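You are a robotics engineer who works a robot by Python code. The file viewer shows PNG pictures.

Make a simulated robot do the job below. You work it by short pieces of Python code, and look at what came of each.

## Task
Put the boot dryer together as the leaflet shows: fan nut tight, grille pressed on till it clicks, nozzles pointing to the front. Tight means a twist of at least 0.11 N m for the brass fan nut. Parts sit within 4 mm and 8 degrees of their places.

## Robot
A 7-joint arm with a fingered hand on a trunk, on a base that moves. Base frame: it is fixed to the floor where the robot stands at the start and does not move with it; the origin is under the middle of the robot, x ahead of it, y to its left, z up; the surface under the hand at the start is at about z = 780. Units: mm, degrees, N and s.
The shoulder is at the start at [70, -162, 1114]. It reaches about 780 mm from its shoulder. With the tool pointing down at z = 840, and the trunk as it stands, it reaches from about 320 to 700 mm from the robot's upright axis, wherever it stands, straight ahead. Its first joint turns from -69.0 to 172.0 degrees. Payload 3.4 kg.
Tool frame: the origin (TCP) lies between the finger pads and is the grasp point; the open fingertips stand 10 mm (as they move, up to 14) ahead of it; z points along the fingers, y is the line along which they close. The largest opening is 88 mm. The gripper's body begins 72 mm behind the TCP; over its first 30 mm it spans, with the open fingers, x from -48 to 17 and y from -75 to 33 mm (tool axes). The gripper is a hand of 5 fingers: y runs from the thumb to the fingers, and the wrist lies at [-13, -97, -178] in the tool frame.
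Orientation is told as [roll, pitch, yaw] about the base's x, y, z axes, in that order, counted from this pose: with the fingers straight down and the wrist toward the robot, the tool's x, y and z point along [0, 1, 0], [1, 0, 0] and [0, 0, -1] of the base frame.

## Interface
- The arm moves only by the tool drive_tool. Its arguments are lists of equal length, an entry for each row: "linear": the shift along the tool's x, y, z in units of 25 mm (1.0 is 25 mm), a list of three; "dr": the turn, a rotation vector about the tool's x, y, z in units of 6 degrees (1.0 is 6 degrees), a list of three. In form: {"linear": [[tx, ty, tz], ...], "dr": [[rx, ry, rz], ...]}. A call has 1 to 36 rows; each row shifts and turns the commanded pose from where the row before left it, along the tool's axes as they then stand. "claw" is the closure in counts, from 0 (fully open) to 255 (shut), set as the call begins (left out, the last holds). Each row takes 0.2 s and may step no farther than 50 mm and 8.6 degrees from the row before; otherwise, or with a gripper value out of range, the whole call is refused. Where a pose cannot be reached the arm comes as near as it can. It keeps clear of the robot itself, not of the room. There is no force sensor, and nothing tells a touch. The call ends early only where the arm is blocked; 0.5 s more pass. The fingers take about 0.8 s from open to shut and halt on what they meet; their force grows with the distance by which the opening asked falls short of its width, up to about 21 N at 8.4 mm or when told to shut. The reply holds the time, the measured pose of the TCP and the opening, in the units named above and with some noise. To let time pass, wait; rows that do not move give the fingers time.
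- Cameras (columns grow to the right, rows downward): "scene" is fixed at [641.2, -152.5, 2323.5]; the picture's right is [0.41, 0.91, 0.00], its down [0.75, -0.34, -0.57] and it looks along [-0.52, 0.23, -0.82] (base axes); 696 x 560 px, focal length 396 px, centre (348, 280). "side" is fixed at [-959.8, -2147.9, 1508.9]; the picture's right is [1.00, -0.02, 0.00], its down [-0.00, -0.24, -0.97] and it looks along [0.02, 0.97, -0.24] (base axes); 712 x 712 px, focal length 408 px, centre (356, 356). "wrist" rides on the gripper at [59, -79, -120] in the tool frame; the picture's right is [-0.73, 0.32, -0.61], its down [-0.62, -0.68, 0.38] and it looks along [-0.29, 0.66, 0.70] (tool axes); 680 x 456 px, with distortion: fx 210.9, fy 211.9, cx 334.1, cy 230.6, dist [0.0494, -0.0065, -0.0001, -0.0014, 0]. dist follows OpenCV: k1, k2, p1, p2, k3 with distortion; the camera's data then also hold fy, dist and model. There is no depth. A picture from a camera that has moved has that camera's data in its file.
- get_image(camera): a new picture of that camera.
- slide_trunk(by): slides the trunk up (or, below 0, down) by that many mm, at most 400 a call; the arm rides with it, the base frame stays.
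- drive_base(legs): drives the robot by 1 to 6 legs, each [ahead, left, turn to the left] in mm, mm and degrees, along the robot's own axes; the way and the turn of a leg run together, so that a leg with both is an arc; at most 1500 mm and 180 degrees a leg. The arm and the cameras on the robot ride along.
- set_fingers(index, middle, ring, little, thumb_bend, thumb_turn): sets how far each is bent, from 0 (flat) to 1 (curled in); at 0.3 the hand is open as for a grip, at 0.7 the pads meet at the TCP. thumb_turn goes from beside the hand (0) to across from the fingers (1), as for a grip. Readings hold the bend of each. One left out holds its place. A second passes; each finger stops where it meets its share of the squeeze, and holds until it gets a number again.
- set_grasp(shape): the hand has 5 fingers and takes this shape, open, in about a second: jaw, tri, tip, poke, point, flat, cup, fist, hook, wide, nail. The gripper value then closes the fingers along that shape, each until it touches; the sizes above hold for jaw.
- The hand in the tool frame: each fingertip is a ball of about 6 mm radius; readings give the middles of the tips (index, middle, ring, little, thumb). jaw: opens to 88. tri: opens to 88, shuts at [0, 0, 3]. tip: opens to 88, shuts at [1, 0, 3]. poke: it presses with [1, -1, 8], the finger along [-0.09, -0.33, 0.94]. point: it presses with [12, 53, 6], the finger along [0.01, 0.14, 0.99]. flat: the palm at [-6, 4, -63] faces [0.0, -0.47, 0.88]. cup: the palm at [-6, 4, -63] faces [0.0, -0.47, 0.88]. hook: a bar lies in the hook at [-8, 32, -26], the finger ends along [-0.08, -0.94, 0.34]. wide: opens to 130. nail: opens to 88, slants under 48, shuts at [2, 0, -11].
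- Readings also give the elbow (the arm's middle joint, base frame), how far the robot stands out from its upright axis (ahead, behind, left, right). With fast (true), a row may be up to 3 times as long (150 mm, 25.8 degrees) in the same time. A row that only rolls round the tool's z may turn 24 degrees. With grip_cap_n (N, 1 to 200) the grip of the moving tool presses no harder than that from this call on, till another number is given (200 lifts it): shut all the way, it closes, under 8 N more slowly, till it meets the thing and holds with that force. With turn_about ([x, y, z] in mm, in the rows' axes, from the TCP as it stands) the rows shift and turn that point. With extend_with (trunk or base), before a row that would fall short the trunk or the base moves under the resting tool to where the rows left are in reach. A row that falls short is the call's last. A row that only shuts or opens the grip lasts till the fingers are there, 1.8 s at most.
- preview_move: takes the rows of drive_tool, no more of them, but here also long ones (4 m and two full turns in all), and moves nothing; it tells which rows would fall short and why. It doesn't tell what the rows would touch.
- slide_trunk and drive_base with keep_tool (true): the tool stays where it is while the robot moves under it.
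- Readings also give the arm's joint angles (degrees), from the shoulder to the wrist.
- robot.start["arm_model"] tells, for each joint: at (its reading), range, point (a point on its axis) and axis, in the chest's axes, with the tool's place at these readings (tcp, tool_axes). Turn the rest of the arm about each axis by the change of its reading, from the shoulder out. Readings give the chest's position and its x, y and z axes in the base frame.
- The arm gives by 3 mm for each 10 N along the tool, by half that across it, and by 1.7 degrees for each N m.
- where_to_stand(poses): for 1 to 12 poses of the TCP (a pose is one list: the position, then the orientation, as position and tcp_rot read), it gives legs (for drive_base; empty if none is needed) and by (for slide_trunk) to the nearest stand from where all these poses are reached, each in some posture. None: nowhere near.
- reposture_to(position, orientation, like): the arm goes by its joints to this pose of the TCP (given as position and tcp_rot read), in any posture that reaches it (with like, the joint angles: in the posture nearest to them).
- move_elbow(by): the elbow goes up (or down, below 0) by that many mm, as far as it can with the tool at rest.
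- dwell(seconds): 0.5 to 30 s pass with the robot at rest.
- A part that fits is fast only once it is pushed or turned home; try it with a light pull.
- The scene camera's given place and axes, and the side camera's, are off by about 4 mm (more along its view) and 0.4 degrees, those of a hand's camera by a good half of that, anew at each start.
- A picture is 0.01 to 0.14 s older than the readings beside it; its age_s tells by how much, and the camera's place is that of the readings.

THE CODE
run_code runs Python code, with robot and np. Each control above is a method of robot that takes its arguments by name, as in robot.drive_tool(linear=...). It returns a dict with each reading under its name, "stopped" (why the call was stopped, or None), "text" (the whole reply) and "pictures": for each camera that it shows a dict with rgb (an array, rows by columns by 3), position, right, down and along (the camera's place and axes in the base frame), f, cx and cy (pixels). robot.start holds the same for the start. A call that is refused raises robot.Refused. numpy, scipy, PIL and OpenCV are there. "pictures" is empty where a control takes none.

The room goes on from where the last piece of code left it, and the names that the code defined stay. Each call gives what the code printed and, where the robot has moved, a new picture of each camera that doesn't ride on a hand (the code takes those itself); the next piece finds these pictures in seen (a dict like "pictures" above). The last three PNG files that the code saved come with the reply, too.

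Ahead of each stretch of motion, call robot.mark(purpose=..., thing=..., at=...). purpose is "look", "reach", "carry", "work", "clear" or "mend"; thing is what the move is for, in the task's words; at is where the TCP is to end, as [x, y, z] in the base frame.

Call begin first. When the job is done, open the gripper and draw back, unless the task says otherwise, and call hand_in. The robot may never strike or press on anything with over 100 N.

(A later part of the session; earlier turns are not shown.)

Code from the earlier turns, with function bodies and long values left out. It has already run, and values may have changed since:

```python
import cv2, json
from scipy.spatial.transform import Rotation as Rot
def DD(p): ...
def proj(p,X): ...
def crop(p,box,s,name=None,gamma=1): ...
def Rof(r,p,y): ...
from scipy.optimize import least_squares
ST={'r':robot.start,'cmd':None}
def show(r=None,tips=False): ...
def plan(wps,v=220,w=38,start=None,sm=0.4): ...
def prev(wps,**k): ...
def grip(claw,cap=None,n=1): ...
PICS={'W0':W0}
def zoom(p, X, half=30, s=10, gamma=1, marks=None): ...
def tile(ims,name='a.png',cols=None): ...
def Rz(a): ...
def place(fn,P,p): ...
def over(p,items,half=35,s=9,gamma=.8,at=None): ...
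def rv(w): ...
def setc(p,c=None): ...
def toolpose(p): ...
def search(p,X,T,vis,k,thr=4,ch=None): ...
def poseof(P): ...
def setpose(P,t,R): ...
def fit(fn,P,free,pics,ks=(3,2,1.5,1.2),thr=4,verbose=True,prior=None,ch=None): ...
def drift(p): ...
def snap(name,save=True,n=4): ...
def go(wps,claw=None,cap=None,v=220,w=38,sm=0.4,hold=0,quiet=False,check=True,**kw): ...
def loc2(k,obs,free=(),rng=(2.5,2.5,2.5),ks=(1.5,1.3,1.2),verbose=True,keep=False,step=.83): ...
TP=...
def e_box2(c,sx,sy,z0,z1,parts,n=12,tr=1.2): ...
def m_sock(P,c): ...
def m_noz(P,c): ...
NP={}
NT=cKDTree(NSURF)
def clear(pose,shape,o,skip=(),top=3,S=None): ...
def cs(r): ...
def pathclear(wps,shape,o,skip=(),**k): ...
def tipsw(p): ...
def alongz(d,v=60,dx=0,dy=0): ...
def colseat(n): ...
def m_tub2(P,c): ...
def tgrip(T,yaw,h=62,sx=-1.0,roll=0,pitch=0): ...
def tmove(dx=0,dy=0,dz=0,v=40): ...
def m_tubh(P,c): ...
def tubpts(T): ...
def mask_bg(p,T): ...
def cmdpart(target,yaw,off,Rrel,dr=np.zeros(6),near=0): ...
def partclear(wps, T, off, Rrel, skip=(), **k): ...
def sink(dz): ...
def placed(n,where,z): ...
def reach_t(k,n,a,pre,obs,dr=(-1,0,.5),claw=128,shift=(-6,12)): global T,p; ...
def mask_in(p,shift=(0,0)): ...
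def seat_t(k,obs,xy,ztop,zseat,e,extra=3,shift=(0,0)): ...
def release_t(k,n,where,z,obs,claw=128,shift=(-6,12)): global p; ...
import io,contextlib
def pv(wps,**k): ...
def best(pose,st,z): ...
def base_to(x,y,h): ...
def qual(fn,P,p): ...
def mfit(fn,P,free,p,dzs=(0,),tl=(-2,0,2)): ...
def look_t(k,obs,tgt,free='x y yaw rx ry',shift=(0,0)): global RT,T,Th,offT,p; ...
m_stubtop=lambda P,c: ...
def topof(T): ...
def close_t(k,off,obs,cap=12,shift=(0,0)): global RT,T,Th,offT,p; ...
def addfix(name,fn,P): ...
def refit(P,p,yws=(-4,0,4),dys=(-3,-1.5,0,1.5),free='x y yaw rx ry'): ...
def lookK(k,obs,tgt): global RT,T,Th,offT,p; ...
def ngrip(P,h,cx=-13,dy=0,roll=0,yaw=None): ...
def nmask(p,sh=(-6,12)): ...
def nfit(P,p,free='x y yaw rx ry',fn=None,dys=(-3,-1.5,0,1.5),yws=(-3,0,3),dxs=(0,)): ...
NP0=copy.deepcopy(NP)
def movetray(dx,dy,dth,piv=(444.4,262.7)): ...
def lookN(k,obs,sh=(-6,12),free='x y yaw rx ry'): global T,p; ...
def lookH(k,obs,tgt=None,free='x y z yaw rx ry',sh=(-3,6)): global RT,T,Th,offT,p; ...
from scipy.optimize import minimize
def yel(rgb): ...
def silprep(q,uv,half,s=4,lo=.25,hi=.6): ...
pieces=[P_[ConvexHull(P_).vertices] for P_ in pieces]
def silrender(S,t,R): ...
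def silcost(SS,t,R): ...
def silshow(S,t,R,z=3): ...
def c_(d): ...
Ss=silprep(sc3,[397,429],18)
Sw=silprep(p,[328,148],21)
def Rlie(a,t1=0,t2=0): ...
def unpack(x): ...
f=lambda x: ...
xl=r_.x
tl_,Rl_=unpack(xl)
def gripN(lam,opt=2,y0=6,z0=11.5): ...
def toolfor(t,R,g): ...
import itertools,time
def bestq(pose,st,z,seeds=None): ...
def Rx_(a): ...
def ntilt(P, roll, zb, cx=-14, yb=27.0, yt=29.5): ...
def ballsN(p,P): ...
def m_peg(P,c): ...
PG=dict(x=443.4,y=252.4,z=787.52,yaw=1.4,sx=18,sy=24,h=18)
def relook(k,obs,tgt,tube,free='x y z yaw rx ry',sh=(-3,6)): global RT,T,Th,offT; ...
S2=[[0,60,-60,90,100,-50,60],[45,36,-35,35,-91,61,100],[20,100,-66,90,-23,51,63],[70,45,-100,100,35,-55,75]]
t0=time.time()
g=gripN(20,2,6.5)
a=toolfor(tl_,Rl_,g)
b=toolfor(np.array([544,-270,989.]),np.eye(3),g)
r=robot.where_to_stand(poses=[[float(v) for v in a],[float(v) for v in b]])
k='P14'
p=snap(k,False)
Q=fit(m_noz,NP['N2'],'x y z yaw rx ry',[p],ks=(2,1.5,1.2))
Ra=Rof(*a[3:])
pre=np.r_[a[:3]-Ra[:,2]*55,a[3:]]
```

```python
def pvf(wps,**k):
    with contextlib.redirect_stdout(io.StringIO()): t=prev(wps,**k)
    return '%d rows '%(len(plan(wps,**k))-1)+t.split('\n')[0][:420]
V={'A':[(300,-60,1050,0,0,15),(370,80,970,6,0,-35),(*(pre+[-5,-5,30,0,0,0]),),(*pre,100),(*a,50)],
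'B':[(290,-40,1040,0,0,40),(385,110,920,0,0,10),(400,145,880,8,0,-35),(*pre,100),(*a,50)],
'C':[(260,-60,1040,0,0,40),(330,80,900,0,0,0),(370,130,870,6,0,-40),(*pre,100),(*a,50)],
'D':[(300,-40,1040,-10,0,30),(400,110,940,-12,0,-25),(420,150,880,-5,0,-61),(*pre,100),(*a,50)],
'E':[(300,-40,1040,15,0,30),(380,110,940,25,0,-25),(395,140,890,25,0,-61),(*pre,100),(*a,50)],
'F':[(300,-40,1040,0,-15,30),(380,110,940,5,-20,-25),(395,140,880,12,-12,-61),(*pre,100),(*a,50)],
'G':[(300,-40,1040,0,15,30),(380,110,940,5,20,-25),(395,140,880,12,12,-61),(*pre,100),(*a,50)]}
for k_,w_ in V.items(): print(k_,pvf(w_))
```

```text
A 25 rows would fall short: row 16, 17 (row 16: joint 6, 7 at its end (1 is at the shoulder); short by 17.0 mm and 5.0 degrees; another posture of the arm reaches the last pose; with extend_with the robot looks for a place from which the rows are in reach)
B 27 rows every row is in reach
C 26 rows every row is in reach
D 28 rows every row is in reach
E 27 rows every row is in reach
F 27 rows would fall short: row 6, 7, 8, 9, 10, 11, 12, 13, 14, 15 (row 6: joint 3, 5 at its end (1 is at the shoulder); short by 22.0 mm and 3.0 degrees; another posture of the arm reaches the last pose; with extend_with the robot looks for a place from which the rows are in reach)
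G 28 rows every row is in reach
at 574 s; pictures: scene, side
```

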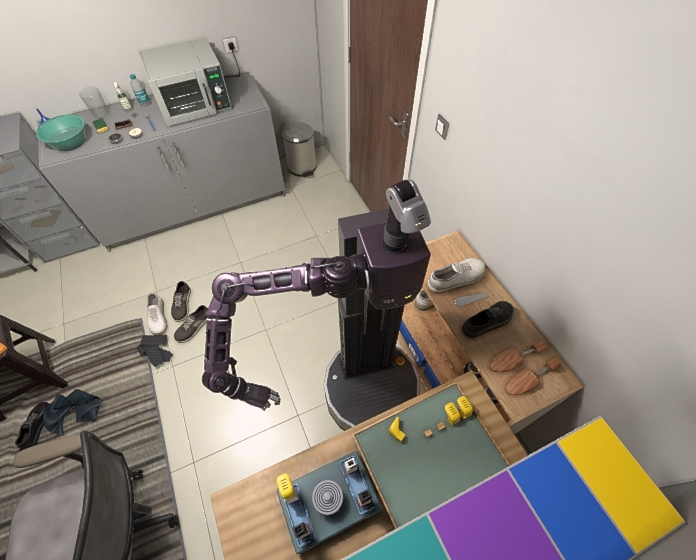

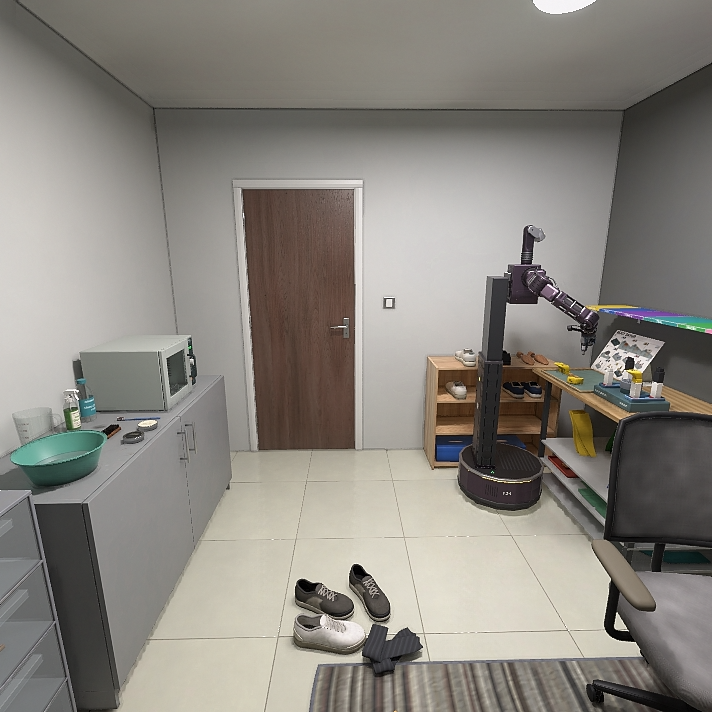

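```python
bh=toolfor(np.array([543.9,-270.3,995+8.]),np.eye(3),g);print(bh)
def carry(a,bh,v):
    return {1:[(*(a+[0,0,45,0,0,0]),60),(415,120,960,0,0,-45),(430,20,1050,-30,0,-20),(480,-130,1075,-60,0,-3),(*(bh+[-10,20,35,0,0,0]),),(*bh,50)],
            2:[(*(a+[0,0,45,0,0,0]),60),(410,120,950,5,0,-30),(420,20,1050,-15,0,-5),(480,-140,1075,-55,0,0),(*(bh+[-10,20,35,0,0,0]),),(*bh,50)],
            3:[(*(a+[0,0,45,0,0,0]),60),(410,130,930,0,0,-35),(410,40,1040,-10,0,0),(470,-170,1075,-40,0,0),(*(bh+[-5,10,35,0,0,0]),),(*bh,50)]}[v]
for k_ in 'BDE':
    for v_ in (1,2,3): print(k_,v_,pvf(V[k_]+carry(a,bh,v_))[:200])
offG=-g[1].T@g[0];RG=g[1].T
cs0=ST['cmd'].copy()
for k_ in 'BDE': print(k_);pathclear(V[k_][:-1],'tri',44)
for v_ in (1,2,3):
    print(v_);pathclear(carry(a,bh,v_),'tri',23,skip=('N1',),start=a);partclear(carry(a,bh,v_),{**NP['N1'],'hull':NT.data[::9]},offG,RG,skip=('N1',),start=a)
```

```text
[ 543.9  -260.98 1015.53  -70.      0.      0.  ]
B 1 51 rows would fall short: row 24, 25, 26, 27, 28, 29, 30, 31 (row 24: the arm would meet the robot's body; short by 19.0 mm and 5.0 degrees; another posture of the arm reaches the last pose; with exte
B 2 52 rows would fall short: row 26, 27, 28 (row 26: the arm would meet the robot's body; short by 11.0 mm and 2.0 degrees; another posture of the arm reaches the last pose; with extend_with the robot lo
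B 3 53 rows would fall short: row 27, 28, 29 (row 27: the arm would meet the robot's body; short by 39.0 mm and 6.0 degrees; another posture of the arm reaches the last pose; with extend_with the robot lo
D 1 51 rows would fall short: row 28, 29, 30, 31 (row 28: joint 3, 6 at its end (1 is at the shoulder); short by 21.0 mm and 5.0 degrees; another posture of the arm reaches the last pose; with extend_with
D 2 52 rows every row is in reach
D 3 53 rows every row is in reach
E 1 50 rows would fall short: row 24, 25, 26, 27, 28, 29, 30, 31 (row 24: the arm would meet the robot's body; short by 16.0 mm and 4.0 degrees; another posture of the arm reaches the last pose; with exte
E 2 51 rows would fall short: row 26, 27, 28 (row 26: the arm would meet the robot's body; short by 7.0 mm and 2.0 degrees; another posture of the arm reaches the last pose; with extend_with the robot loo
E 3 52 rows would fall short: row 26, 27, 28, 29 (row 26: the arm would meet the robot's body; short by 11.0 mm and 3.0 degrees; another posture of the arm reaches the last pose; with extend_with the robo
B
  N1 34.3 hand@[  0. -28.   2.] pose [401. 145. 868.  13.  -1. -61.]
  W1 97.9 hand@[-38.  20. -36.] pose [356.  64. 957.   0.   0.  19.]
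  N2 186.7 hand@[-38.  20. -36.] pose [ 230. -146. 1059.   -1.   -3.   50.]
D
  N1 34.3 hand@[  0. -28.   2.] pose [401. 145. 868.  13.  -1. -61.]
  W1 95.6 hand@[-9. 28.  3.] pose [351.  36. 989. -11.   0.   2.]
  N2 187.0 hand@[-38.  20. -36.] pose [ 234. -148. 1059.   -5.   -3.   46.]
E
  N1 34.3 hand@[  0. -28.   2.] pose [401. 145. 868.  13.  -1. -61.]
  W1 91.1 hand@[-38.  20. -36.] pose [355.  63. 971.  22.   0.  -8.]
  N2 176.4 hand@[-38.  20. -36.] pose [ 242. -135. 1057.    7.   -3.   44.]
1
  K1 9.9 hand@[ 6. 18.  3.] pose [ 544. -261. 1016.  -70.    0.    0.]
  wood 56.7 hand@[-36.   3. -36.] pose [413. 151. 815.  13.  -1. -61.]
  K2 78.7 hand@[ 6. 18.  3.] pose [ 465.  -85. 1067.  -51.    0.   -8.]
  W1 108.8 hand@[-9. 18.  3.] pose [ 425.   52. 1021.  -20.    0.  -28.]
  part: K1 9.0 @[ 544. -261. 1016.] | wood 15.5 @[413. 151. 815.] | W3 62.4 @[ 544. -261. 1016.] | K2 84.9 @[ 464.  -82. 1067.]
2
  K1 9.9 hand@[ 6. 18.  3.] pose [ 544. -261. 1016.  -70.    0.    0.]
  wood 56.8 hand@[-36.   3. -36.] pose [413. 151. 815.  13.  -1. -61.]
  K2 81.5 hand@[ 6. 18.  3.] pose [ 462.  -91. 1067.  -43.    0.   -2.]
  W1 107.5 hand@[-9. 18.  3.] pose [ 417.   48. 1021.   -9.    0.  -12.]
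  part: K1 9.0 @[ 544. -261. 1016.] | wood 15.5 @[413. 151. 815.] | W3 62.4 @[ 544. -261. 1016.] | K2 85.3 @[ 455.  -74. 1065.]
3
  K1 9.9 hand@[ 6. 18.  3.] pose [ 544. -261. 1016.  -70.    0.    0.]
  wood 56.7 hand@[-36.   3. -36.] pose [413. 151. 815.  13.  -1. -61.]
  K2 87.5 hand@[ 6. 18.  3.] pose [ 446.  -86. 1061.  -28.    0.    0.]
  W1 104.5 hand@[-9. 18.  3.] pose [ 423.   -5. 1048.  -16.    0.    0.]
  part: K1 9.0 @[ 544. -261. 1016.] | wood 15.5 @[413. 151. 815.] | W3 62.4 @[ 544. -261. 1016.] | W1 84.2 @[ 429.  -25. 1051.]
at 574 s; pictures: scene, side
```

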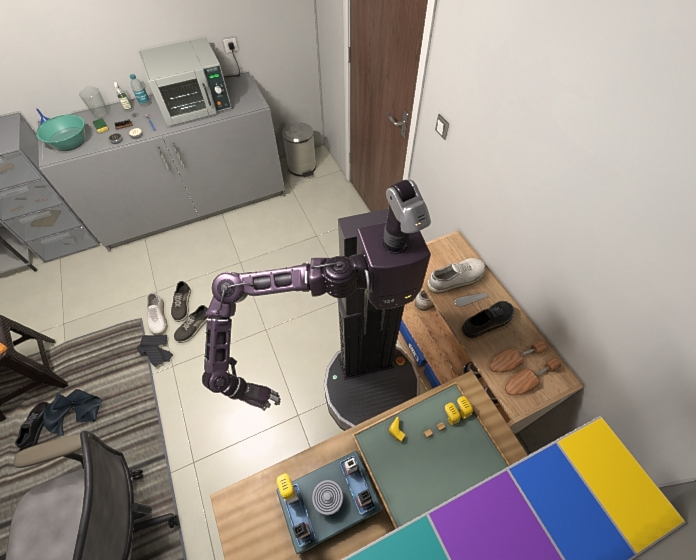

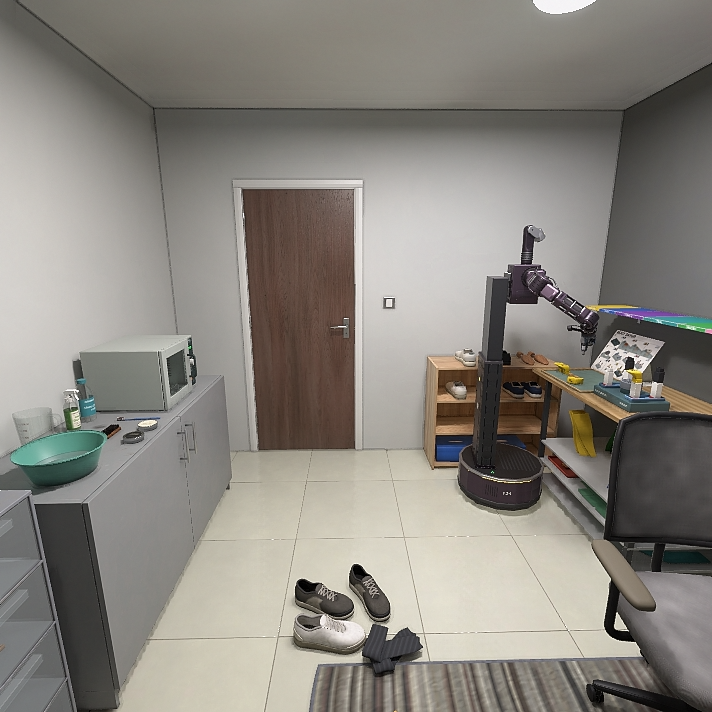

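```python
wps=V['D'][:-1]
go(wps,claw=124,cap=8,quiet=True);show(tips=True);print(ST['r']['elbow'])
k='Q1';p=snap(k);
t,R=poseof(NP['N1'])
tile([zoom(p,[300,280],80,6,.8,[place(m_sock,NP['N1'],p)[0],t+np.vstack(pieces)@R.T])],'a.png')
```

```text
t 579.9 pos [402.6, 145.6, 867.1] rot [13.4, -0.4, -61.3] open 45.5 stop None q [57.9, 7.2, -133.1, 84.4, 26.7, -80.7, 172.7] chest [20.3, 258.2, 1407.5]
  cmd [401.2  145.18 867.9   13.31  -0.68 -61.37] meas-cmd [ 1.4   0.42 -0.8   0.09  0.28  0.07]
  tips [[7.2, 27.9, 4.0], [-8.2, 28.8, 2.7], [-21.0, -6.2, -46.5], [-29.9, -7.1, -52.1], [-0.6, -30.1, 2.0]] bend [0.49, 0.5, 0.95, 0.96, 0.5, 1.0]
[305.7, 26.0, 1226.4]
at 580 s; pictures: scene, side, w.png, a.png
```

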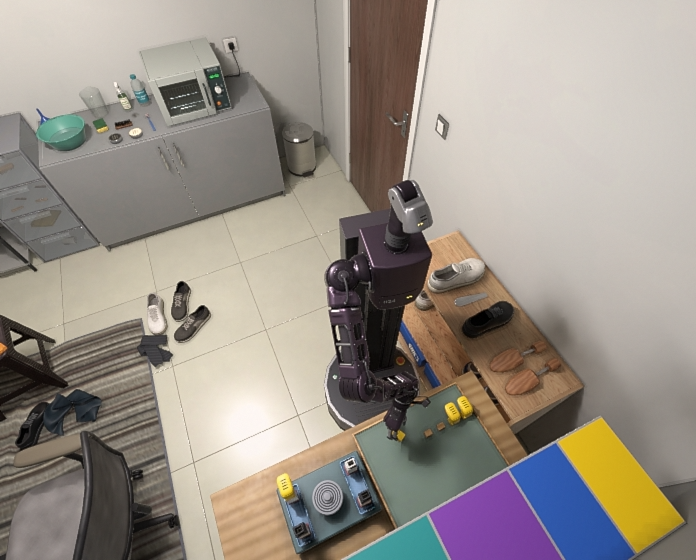

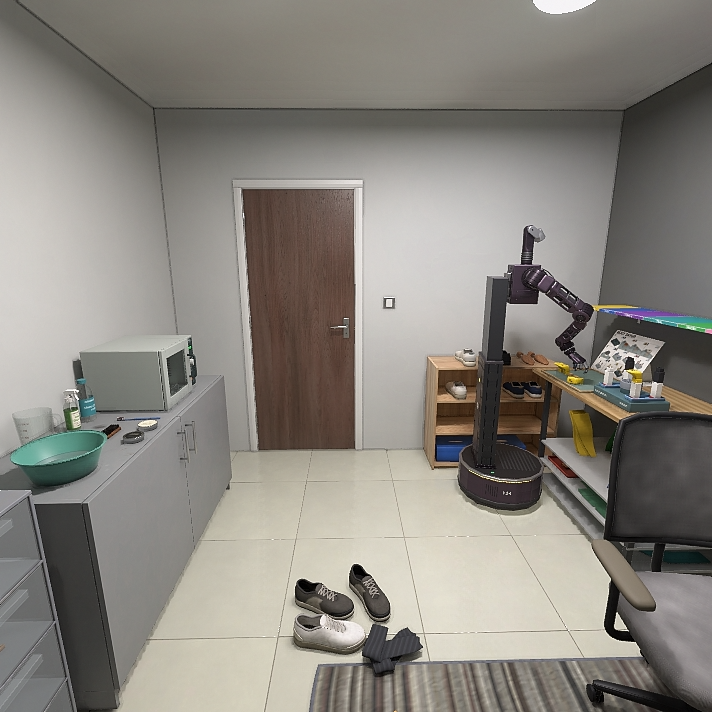

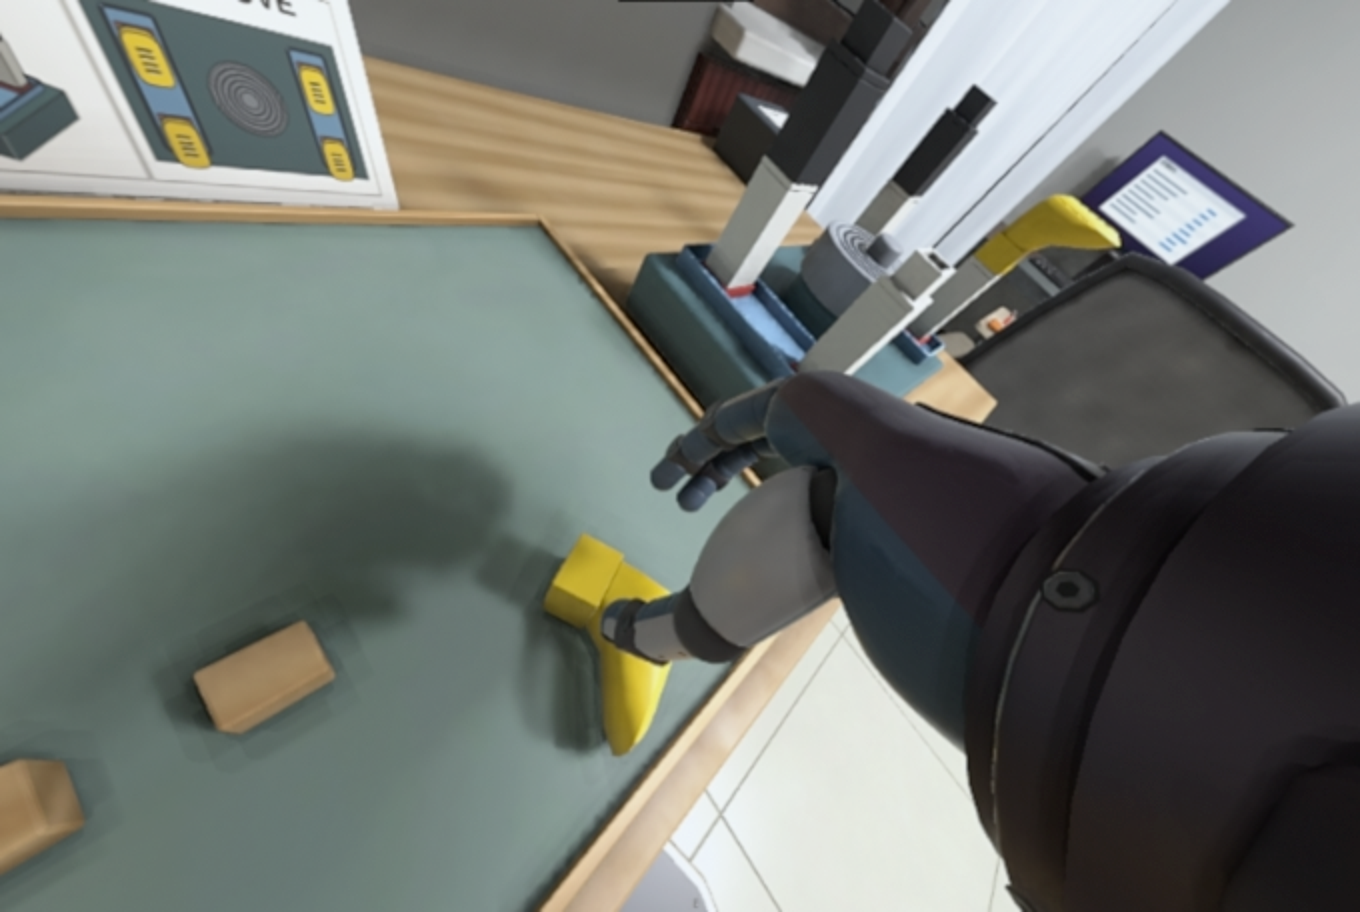

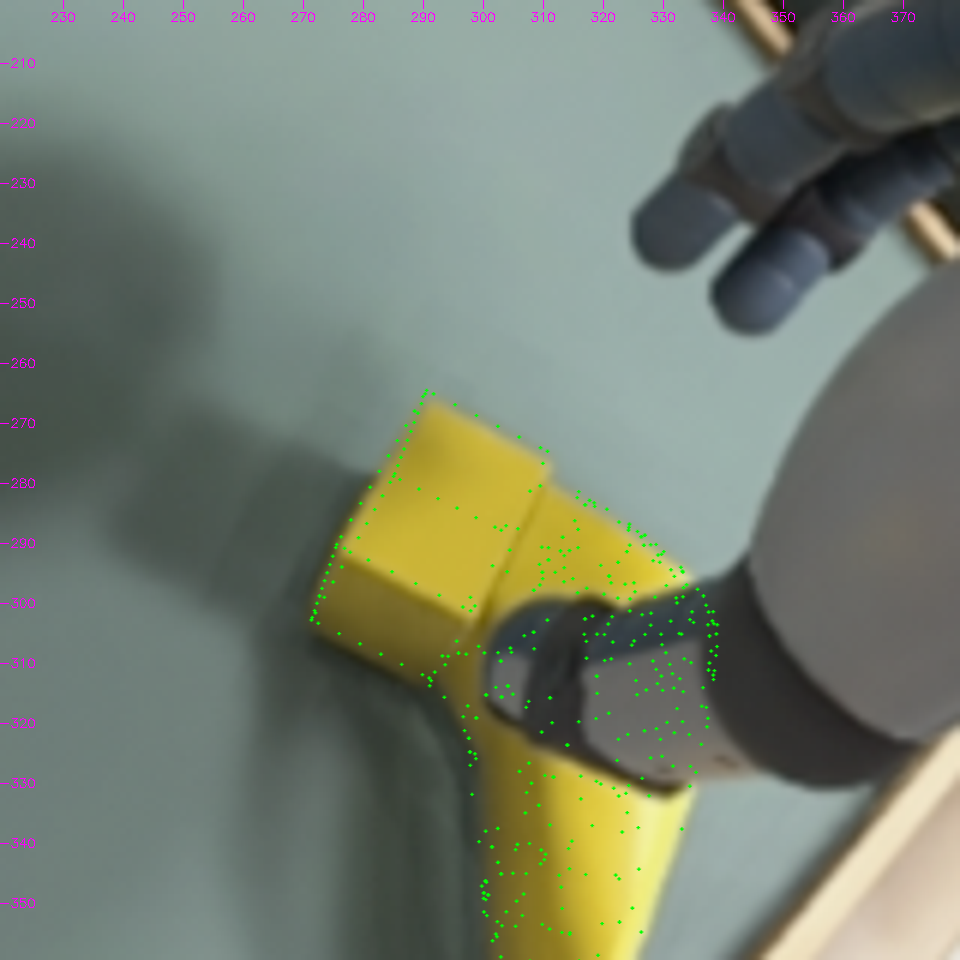

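```python
def m_sock2(P,c):
    o=e_box2(c,P['sx'],P['sy'],0,P['h'],'bvF',n=10)
    if c[2]<0: o+=e_box2(c,P['sx'],P['sy'],0,0,'t',n=10)
    return o
nmask(p);loc2('Q1',['w1s','w4s','k2s','n2s'],rng=(4,4,3),step=1);print(drift(p))
setc(p)
Sq=silprep(p,[305,322],62,3);m_=p['m'][Sq['v0']:Sq['v0']+124,Sq['u0']:Sq['u0']+124];Sq['w']=cv2.resize((m_==0).astype(float),None,fx=3,fy=3)*.5
f=lambda x:silcost([Sq,Ss,Sw],*unpack(x))
r_=minimize(f,xl,method='Nelder-Mead',options=dict(initial_simplex=np.vstack([xl,xl+np.diag([1.5,1.5,2,2,2])]),maxfev=400));xl2=r_.x;print(xl2,xl,unpack(xl2)[0])
def rfit(fn,t,R,p,free=(0,1,2,3,4,5),ks=(2,1.5,1.2),pr=(.01,.01,.01,.01,.01,.01),P0=None,ch=None):
    # edge fit of any pose: shifts in base axes, turns about base axes
    P0=P0 or NP['N3'];x=np.zeros(6);free=list(free)
    def pl(x):
        R_=rv(x[3:])@R;t_=t+x[:3];o=fn(P0,R_.T@(p['position']-t_))
        return np.vstack([a[0] for a in o])@R_.T+t_,np.vstack([a[1] for a in o])@R_.T,np.concatenate([a[2] for a in o])
    for k in ks:
        c=search(p,*pl(x),k,4,ch)
        def res(y):
            z=x.copy();z[free]=y;return np.r_[(((proj(p,pl(z)[0])-c[0])*c[1]).sum(1)*c[3])[c[2]],z*pr]
        s=least_squares(res,x[free],loss='soft_l1',f_scale=.3);x[free]=s.x
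    sg=1.48*np.median(abs(s.fun));print('d',x.round(2),'sd',np.sqrt(np.diag(np.linalg.pinv(s.jac.T@s.jac))*3*sg**2).round(2),'n',len(s.fun),'res %.2f'%sg)
    X,_,v=pl(x);return t+x[:3],rv(x[3:])@R,X[v]
print(rv([0,0,90]).round(2))
tq,Rq,Xq=rfit(m_sock2,*unpack(xl2),p,(0,1,3,4,5),pr=(.01,.01,.01,.3,.3,.3))
tile([silshow(Sq,tq,Rq,2),zoom(p,[295,290],31,12,.8,[Xq])],'a.png')
```

```text
Q1 c-HE [-0.3   0.98  0.78  0.13  0.16  0.11] sd [0.19 0.29 0.21]
res w1s/Q1:125:0.50 w4s/Q1:98:0.55 k2s/Q1:106:0.50 n2s/Q1:98:0.60
grid [-1.  3.  2.] tool [403.   145.09 866.61] [ 13.48  -0.32 -61.38] drift [ 1.8  -0.1  -1.29  0.17  0.36 -0.  ]
[ 1.8  -0.1  -1.29  0.17  0.36 -0.  ]
[ 422.44  156.48 -151.15   -6.2     1.17] [ 422.65  156.02 -151.37   -6.69    0.68] [422.44 156.48 803.79]
[[ 0. -1.  0.]
 [ 1.  0.  0.]
 [ 0.  0.  1.]]
d [-0.56  0.14  0.    1.11 -0.62 -1.87] sd [0.16 0.18 0.5  0.57 0.63] n 60 res 0.24
at 580 s; pictures: a.png
```

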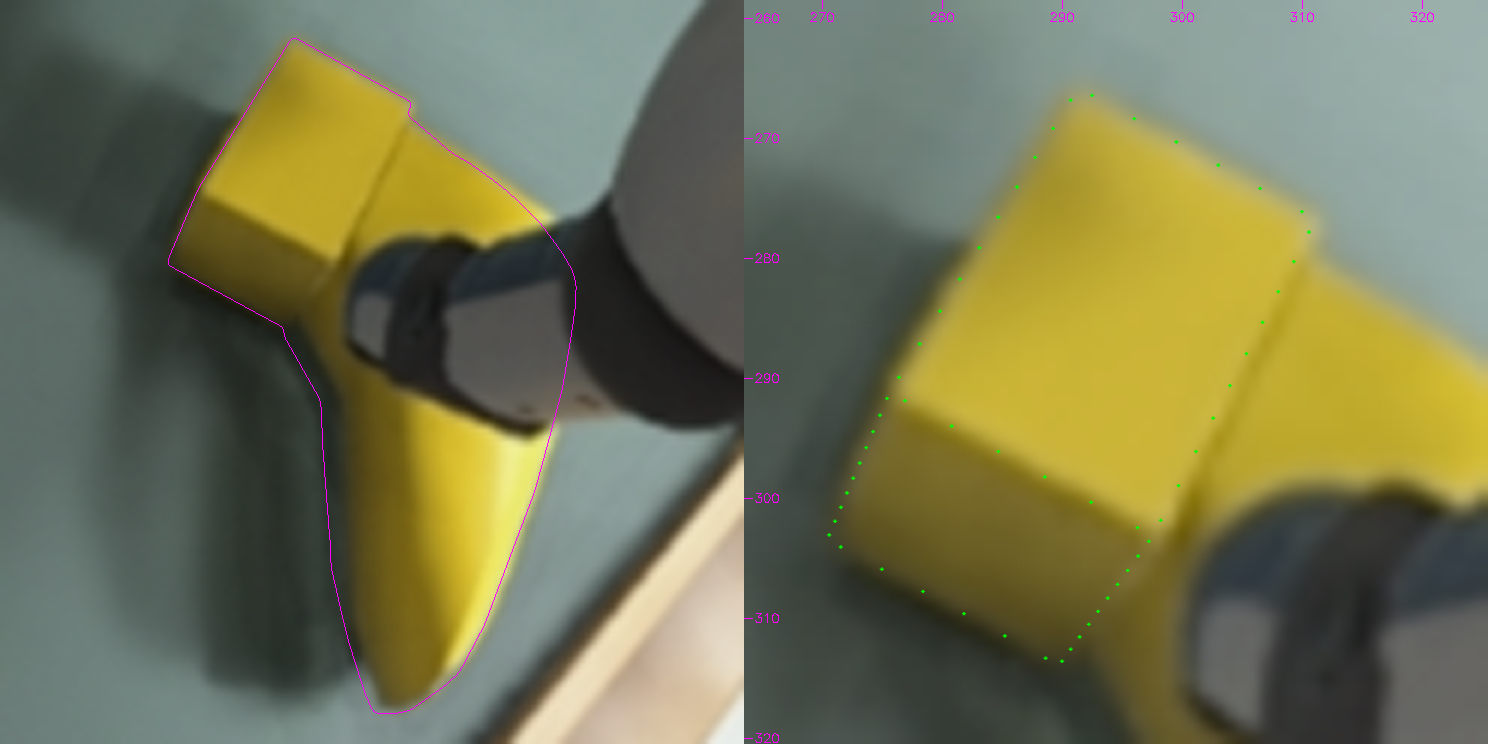

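```python
tl2,Rl2=unpack(xl2);Rm=Rot.from_matrix([Rq,Rl2]).mean(weights=[.6,.4]).as_matrix();tm=tq*.7+tl2*.3
NP['N1']=setpose(NP['N1'],tm,Rm)
g=gripN(19,2,6.0,12.0);dr=drift(p);a=toolfor(tm,Rm,g);a[:3]+=Rof(*a[3:])@[0,.7,0];print(a,dr,cs(clear(a,'tri',45,(),2)))
ac=a-np.r_[dr[:3]*.7,0,0,0];Ra=Rof(*a[3:])
wps=[(*(ac[:3]-Ra[:,2]*30),*ac[3:],60),(*ac,45)];print(pvf(wps+carry(a,bh,2)));print(pvf(wps+carry(a,bh,3)))
go(wps,quiet=True);show(tips=True)
k='Q2';p=snap(k,False);nmask(p)
PGS={}
for i,nm in enumerate(('N1','N2')):
    q_=np.array([444.4,262.7])+Rz(.75)[:2,:2]@(np.array([NP0[nm]['x'],NP0[nm]['y']])-[444.4,262.7])+[-1,-10.3];PGS[nm]=dict(PG,x=q_[0],y=q_[1],h=17,sx=18.6,sy=24.8)
tq,Rq,Xq=rfit(m_sock2,tm,Rm,p,(0,1,3,4,5),pr=(.01,.01,.01,.5,.5,.5))
def ballsR(p,t_,R_):
    t,R=toolpose(p);tp=np.array(ST['r']['fingertips']);return ((t+tp@R.T-t_)@R_)[[0,1,4]].round(1)
print(ballsR(p,tq,Rq),drift(p))
t,R=toolpose(p);tile([zoom(p,[325,275],55,9,.8,[Xq,t+np.array(ST['r']['fingertips'])@R.T])],'a.png')
```

```text
[411.64 150.46 813.86  13.44  -0.76 -62.29] [ 1.42  0.82 -0.46  0.01  0.21  0.07] N1 3.7 @(-22, 3, -28) | wood 54.6 @(-36, 3, -36)
32 rows every row is in reach
33 rows every row is in reach
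t 582.2 pos [412.6, 151.3, 815.6] rot [13.5, -0.7, -62.1] open 45.5 stop None q [44.5, 6.0, -121.4, 65.3, 17.0, -74.6, 162.9] chest [20.4, 257.1, 1408.7]
  cmd [410.64 149.89 814.18  13.44  -0.76 -62.29] meas-cmd [1.96 1.41 1.42 0.06 0.06 0.19]
  tips [[7.2, 27.9, 4.0], [-8.2, 28.8, 2.7], [-21.0, -6.2, -46.5], [-29.9, -7.1, -52.1], [-0.6, -30.1, 2.0]] bend [0.49, 0.5, 0.95, 0.96, 0.5, 1.0]
d [ 0.28  1.13  0.   -0.13  0.54 -1.32] sd [0.19 0.35 0.88 0.63 0.69] n 88 res 0.44
[[ 28.9   9.2   5.1]
 [ 30.2   5.2  20.1]
 [-28.9   8.2  14.6]] [0.74 1.19 1.47 0.03 0.03 0.09]
at 582 s; pictures: scene, side, a.png
```

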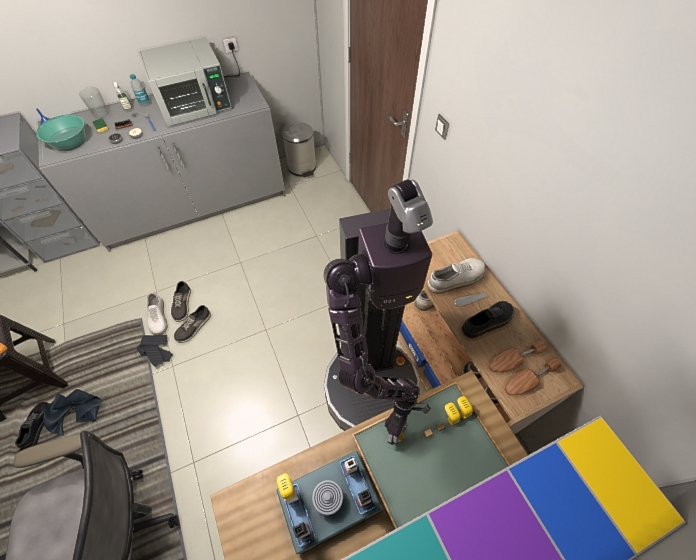

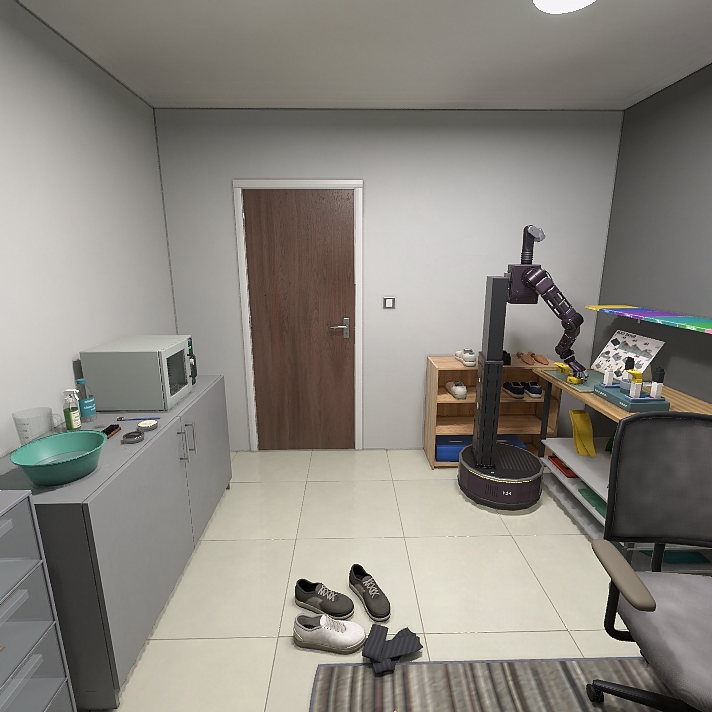

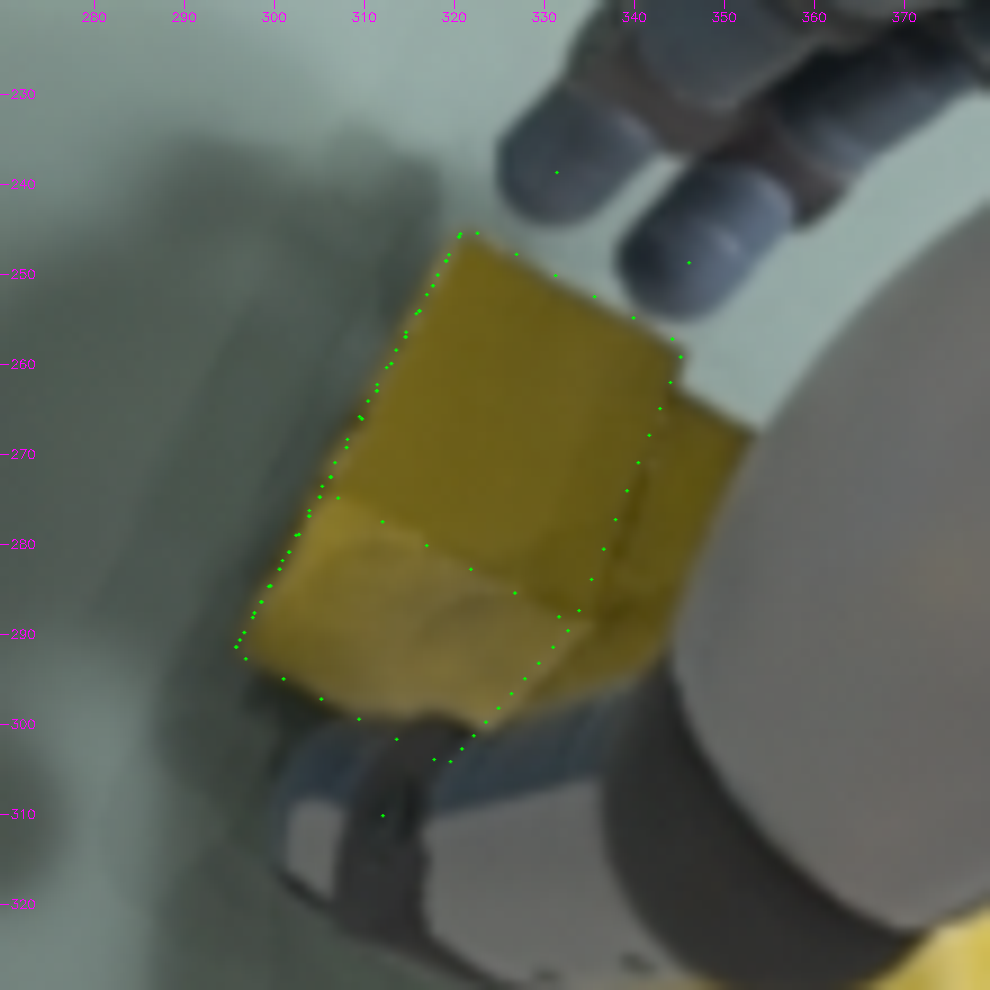

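```python
go([tmove(1.0,0.3,0.8)],claw=255,cap=10,hold=4,quiet=True);show(tips=True)
k='Q3';p=snap(k,False);p['gam']=.6;nmask(p,(0,0))
loc2('Q3',['w1s','w4s','k2s','n2s'],rng=(3,3,3),step=1)
PS={**NP['N3'],'h':21.8}
best_=None
for dy in (-3,-1.5,0,1.5):
    with contextlib.redirect_stdout(io.StringIO()) as so: o=rfit(m_sock2,tq+Rq[:,0]*dy,Rq,p,(0,1,3,4,5),pr=(.01,.01,.01,.3,.3,.3),P0=PS)
    print(dy,so.getvalue().strip(),o[0].round(2))
tq3,Rq3,Xq=rfit(m_sock2,tq-Rq[:,0]*1.5,Rq,p,(0,1,3,4,5),pr=(.01,.01,.01,.3,.3,.3),P0=PS);print(ballsR(p,tq3,Rq3))
t,R=toolpose(p);tile([zoom(p,[325,275],55,9,.6,[Xq,t+np.array(ST['r']['fingertips'])@R.T])],'a.png');crop(p,(0,0,680,456),2,'w.png',.85)
```

```text
t 585.0 pos [411.4, 150.0, 814.5] rot [13.6, -0.7, -62.1] open 20.9 stop None q [41.6, 7.5, -115.3, 65.0, 12.7, -75.4, 158.9] chest [19.4, 256.8, 1407.9]
  cmd [411.81 150.15 813.64  13.44  -0.76 -62.29] meas-cmd [-0.41 -0.15  0.86  0.16  0.06  0.19]
  tips [[7.7, 14.3, 4.1], [-6.5, 15.0, 2.3], [-20.7, -4.6, -53.5], [-30.8, -5.1, -58.9], [0.8, -19.9, 1.6]] bend [0.62, 0.62, 1.0, 1.0, 0.58, 1.0]

Q3 c-HE [-0.75  1.85  0.79  0.06 -0.08 -0.06] sd [0.19 0.29 0.16]
res w1s/Q3:150:0.32 w4s/Q3:80:0.38 k2s/Q3:51:0.25 n2s/Q3:66:0.55
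grid [-1.  2.  1.] tool [411.58 147.79 814.47] [ 13.43  -0.65 -62.15] drift [-0.23 -2.36  0.84 -0.01  0.11  0.14]
Traceback (most recent call last):
  File "code321", line 7, in <module>
    with contextlib.redirect_stdout(io.StringIO()) as so: o=rfit(m_sock2,tq+Rq[:,0]*dy,Rq,p,(0,1,3,4,5),pr=(.01,.01,.01,.3,.3,.3),P0=PS)
                                                            ~~~~^^^^^^^^^^^^^^^^^^^^^^^^^^^^^^^^^^^^^^^^^^^^^^^^^^^^^^^^^^^^^^^^^^^^^^^^
  File "code319", line 20, in rfit
    s=least_squares(res,x[free],loss='soft_l1',f_scale=.3);x[free]=s.x
  File "code319", line 19, in res
    z=x.copy();z[free]=y;return np.r_[(((proj(p,pl(z)[0])-c[0])*c[1]).sum(1)*c[3])[c[2]],z*pr]
                                         ~~~~~~~~~~~~~~~~^~~~~
ValueError: operands could not be broadcast together with shapes (148,2) (108,2)
at 585 s; pictures: scene, side
```

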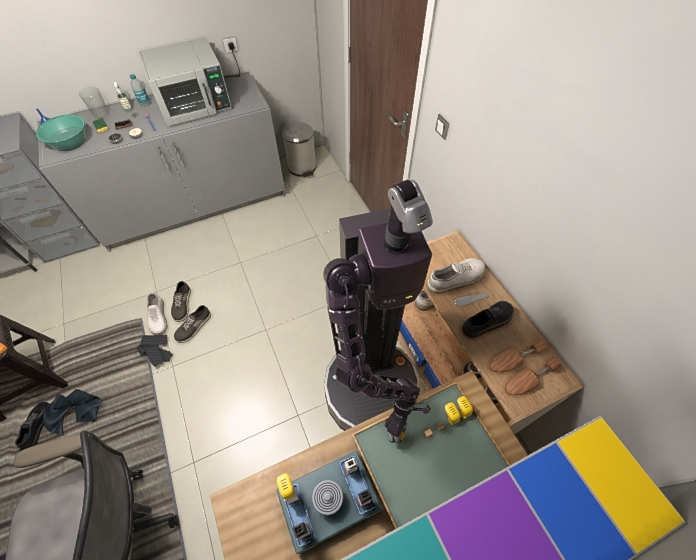

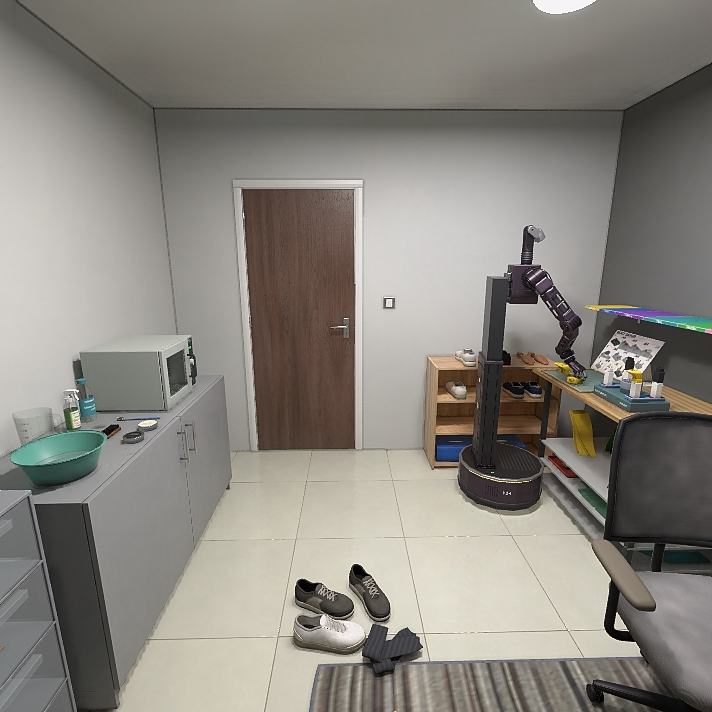

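```python
def m_sock2(P,c): return e_box2(c,P['sx'],P['sy'],0,P['h'],'bvF',n=10)
for dy in (-4.5,-3,-1.5,0):
    with contextlib.redirect_stdout(io.StringIO()) as so: o=rfit(m_sock2,tq+Rq[:,0]*dy+[0,-2,0],Rq,p,(0,1,3,4,5),pr=(.01,.01,.01,.3,.3,.3),P0=PS)
    print(dy,so.getvalue().strip(),o[0].round(2))
tq3,Rq3,Xq=rfit(m_sock2,tq-Rq[:,0]*3+[0,-2,0],Rq,p,(0,1,3,4,5),pr=(.01,.01,.01,.3,.3,.3),P0=PS);print(ballsR(p,tq3,Rq3))
t,R=toolpose(p);tile([zoom(p,[325,275],55,9,.6,[Xq,t+np.array(ST['r']['fingertips'])@R.T])],'a.png');crop(p,(0,0,680,456),2,'w.png',.85)
```

```text
-4.5 d [-1.53  0.07  0.   -0.07  3.76 -1.18] sd [0.22 0.3  0.94 0.87 0.62] n 32 res 0.21 [418.79 159.81 803.74]
-3 d [-0.32 -1.9   0.   -2.39  1.88 -1.31] sd [0.23 0.27 1.16 0.93 1.05] n 41 res 0.32 [420.67 156.49 803.76]
-1.5 d [-0.99 -0.53  0.   -2.34  1.89 -1.29] sd [0.25 0.3  1.29 1.03 1.14] n 40 res 0.35 [420.67 156.52 803.78]
0 d [-1.65  0.81  0.   -2.48  1.81 -1.26] sd [0.2  0.24 0.94 0.8  0.93] n 42 res 0.28 [420.68 156.52 803.79]
d [-0.32 -1.9   0.   -2.39  1.88 -1.31] sd [0.23 0.27 1.16 0.93 1.05] n 41 res 0.32
[[ 18.2   7.5   4. ]
 [ 19.5   3.8  17.8]
 [-15.6   7.7  13.1]]
at 585 s; pictures: a.png, w.png
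```

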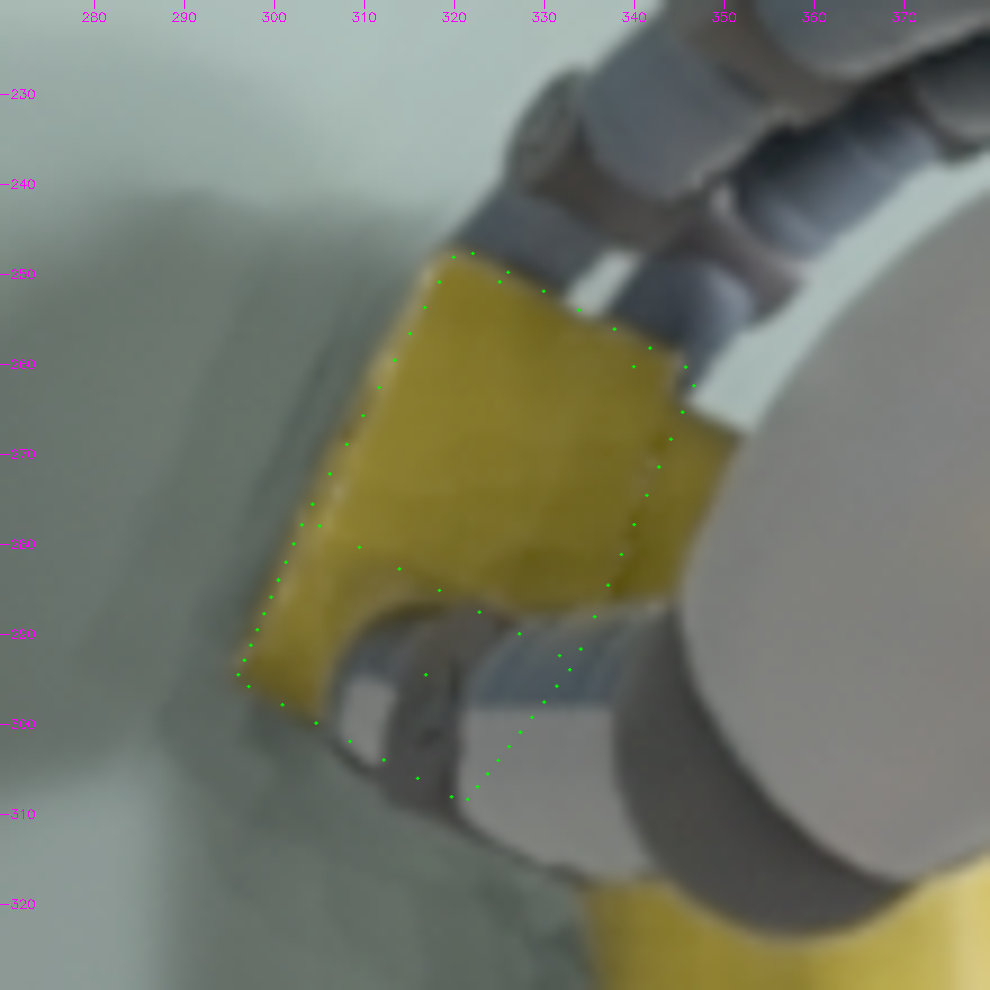

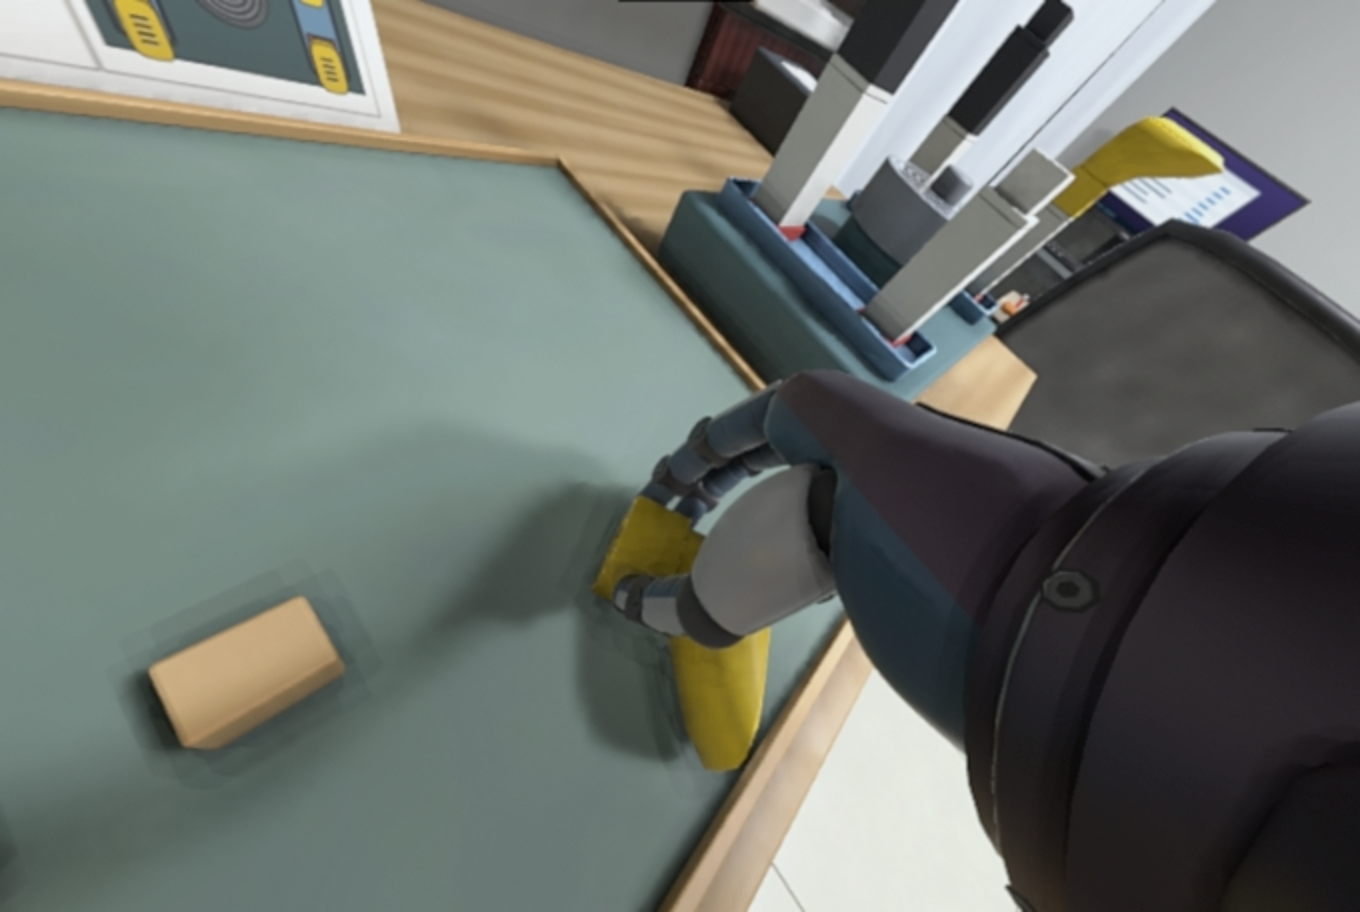

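```python
t,R=toolpose(p);offN,RN=R.T@(tq3-t),R.T@Rq3;print(offN)
robot.mark(purpose='carry',thing='nozzle',at=[543.9,-262.0,990.0])
c=ST['cmd'].copy();go([(*(c+[0,0,26,0,0,0]),35)],quiet=True);show(tips=True)
k='Q4';p=snap(k,False);p['gam']=.6;nmask(p,(0,0));t,R=toolpose(p)
tq4,Rq4,Xq=rfit(m_sock2,t+R@offN,R@RN,p,(0,1,3,4,5),pr=(.01,.01,.01,.3,.3,.3),P0=PS);print(ballsR(p,tq4,Rq4),R.T@(tq4-t))
tile([zoom(PICS['Q3'],[335,310],80,5,.6,[]),zoom(p,[335,310],80,5,.6,[Xq])],'a.png')
```

```text
[ 9.29 -3.57 13.19]
t 586.6 pos [412.0, 150.3, 841.4] rot [13.6, -0.7, -62.1] open 20.9 stop None q [44.2, 10.5, -114.5, 73.9, 13.3, -80.7, 158.6] chest [19.1, 258.1, 1407.7]
  cmd [411.81 150.15 839.64  13.44  -0.76 -62.29] meas-cmd [0.19 0.15 1.76 0.16 0.06 0.19]
  tips [[8.0, 15.2, 3.9], [-6.5, 15.0, 2.3], [-21.1, -3.7, -54.7], [-30.8, -5.1, -58.9], [0.8, -19.8, 2.7]] bend [0.62, 0.62, 1.0, 1.0, 0.58, 1.0]
d [0.27 0.51 0.   0.03 1.81 0.38] sd [0.27 0.19 0.79 0.93 0.67] n 40 res 0.26
[[ 19.3   7.8   4.6]
 [ 19.7   3.4  18.5]
 [-15.4   6.1  13.1]] [ 9.76 -3.89 13.3 ]
at 587 s; pictures: scene, side, a.png
```

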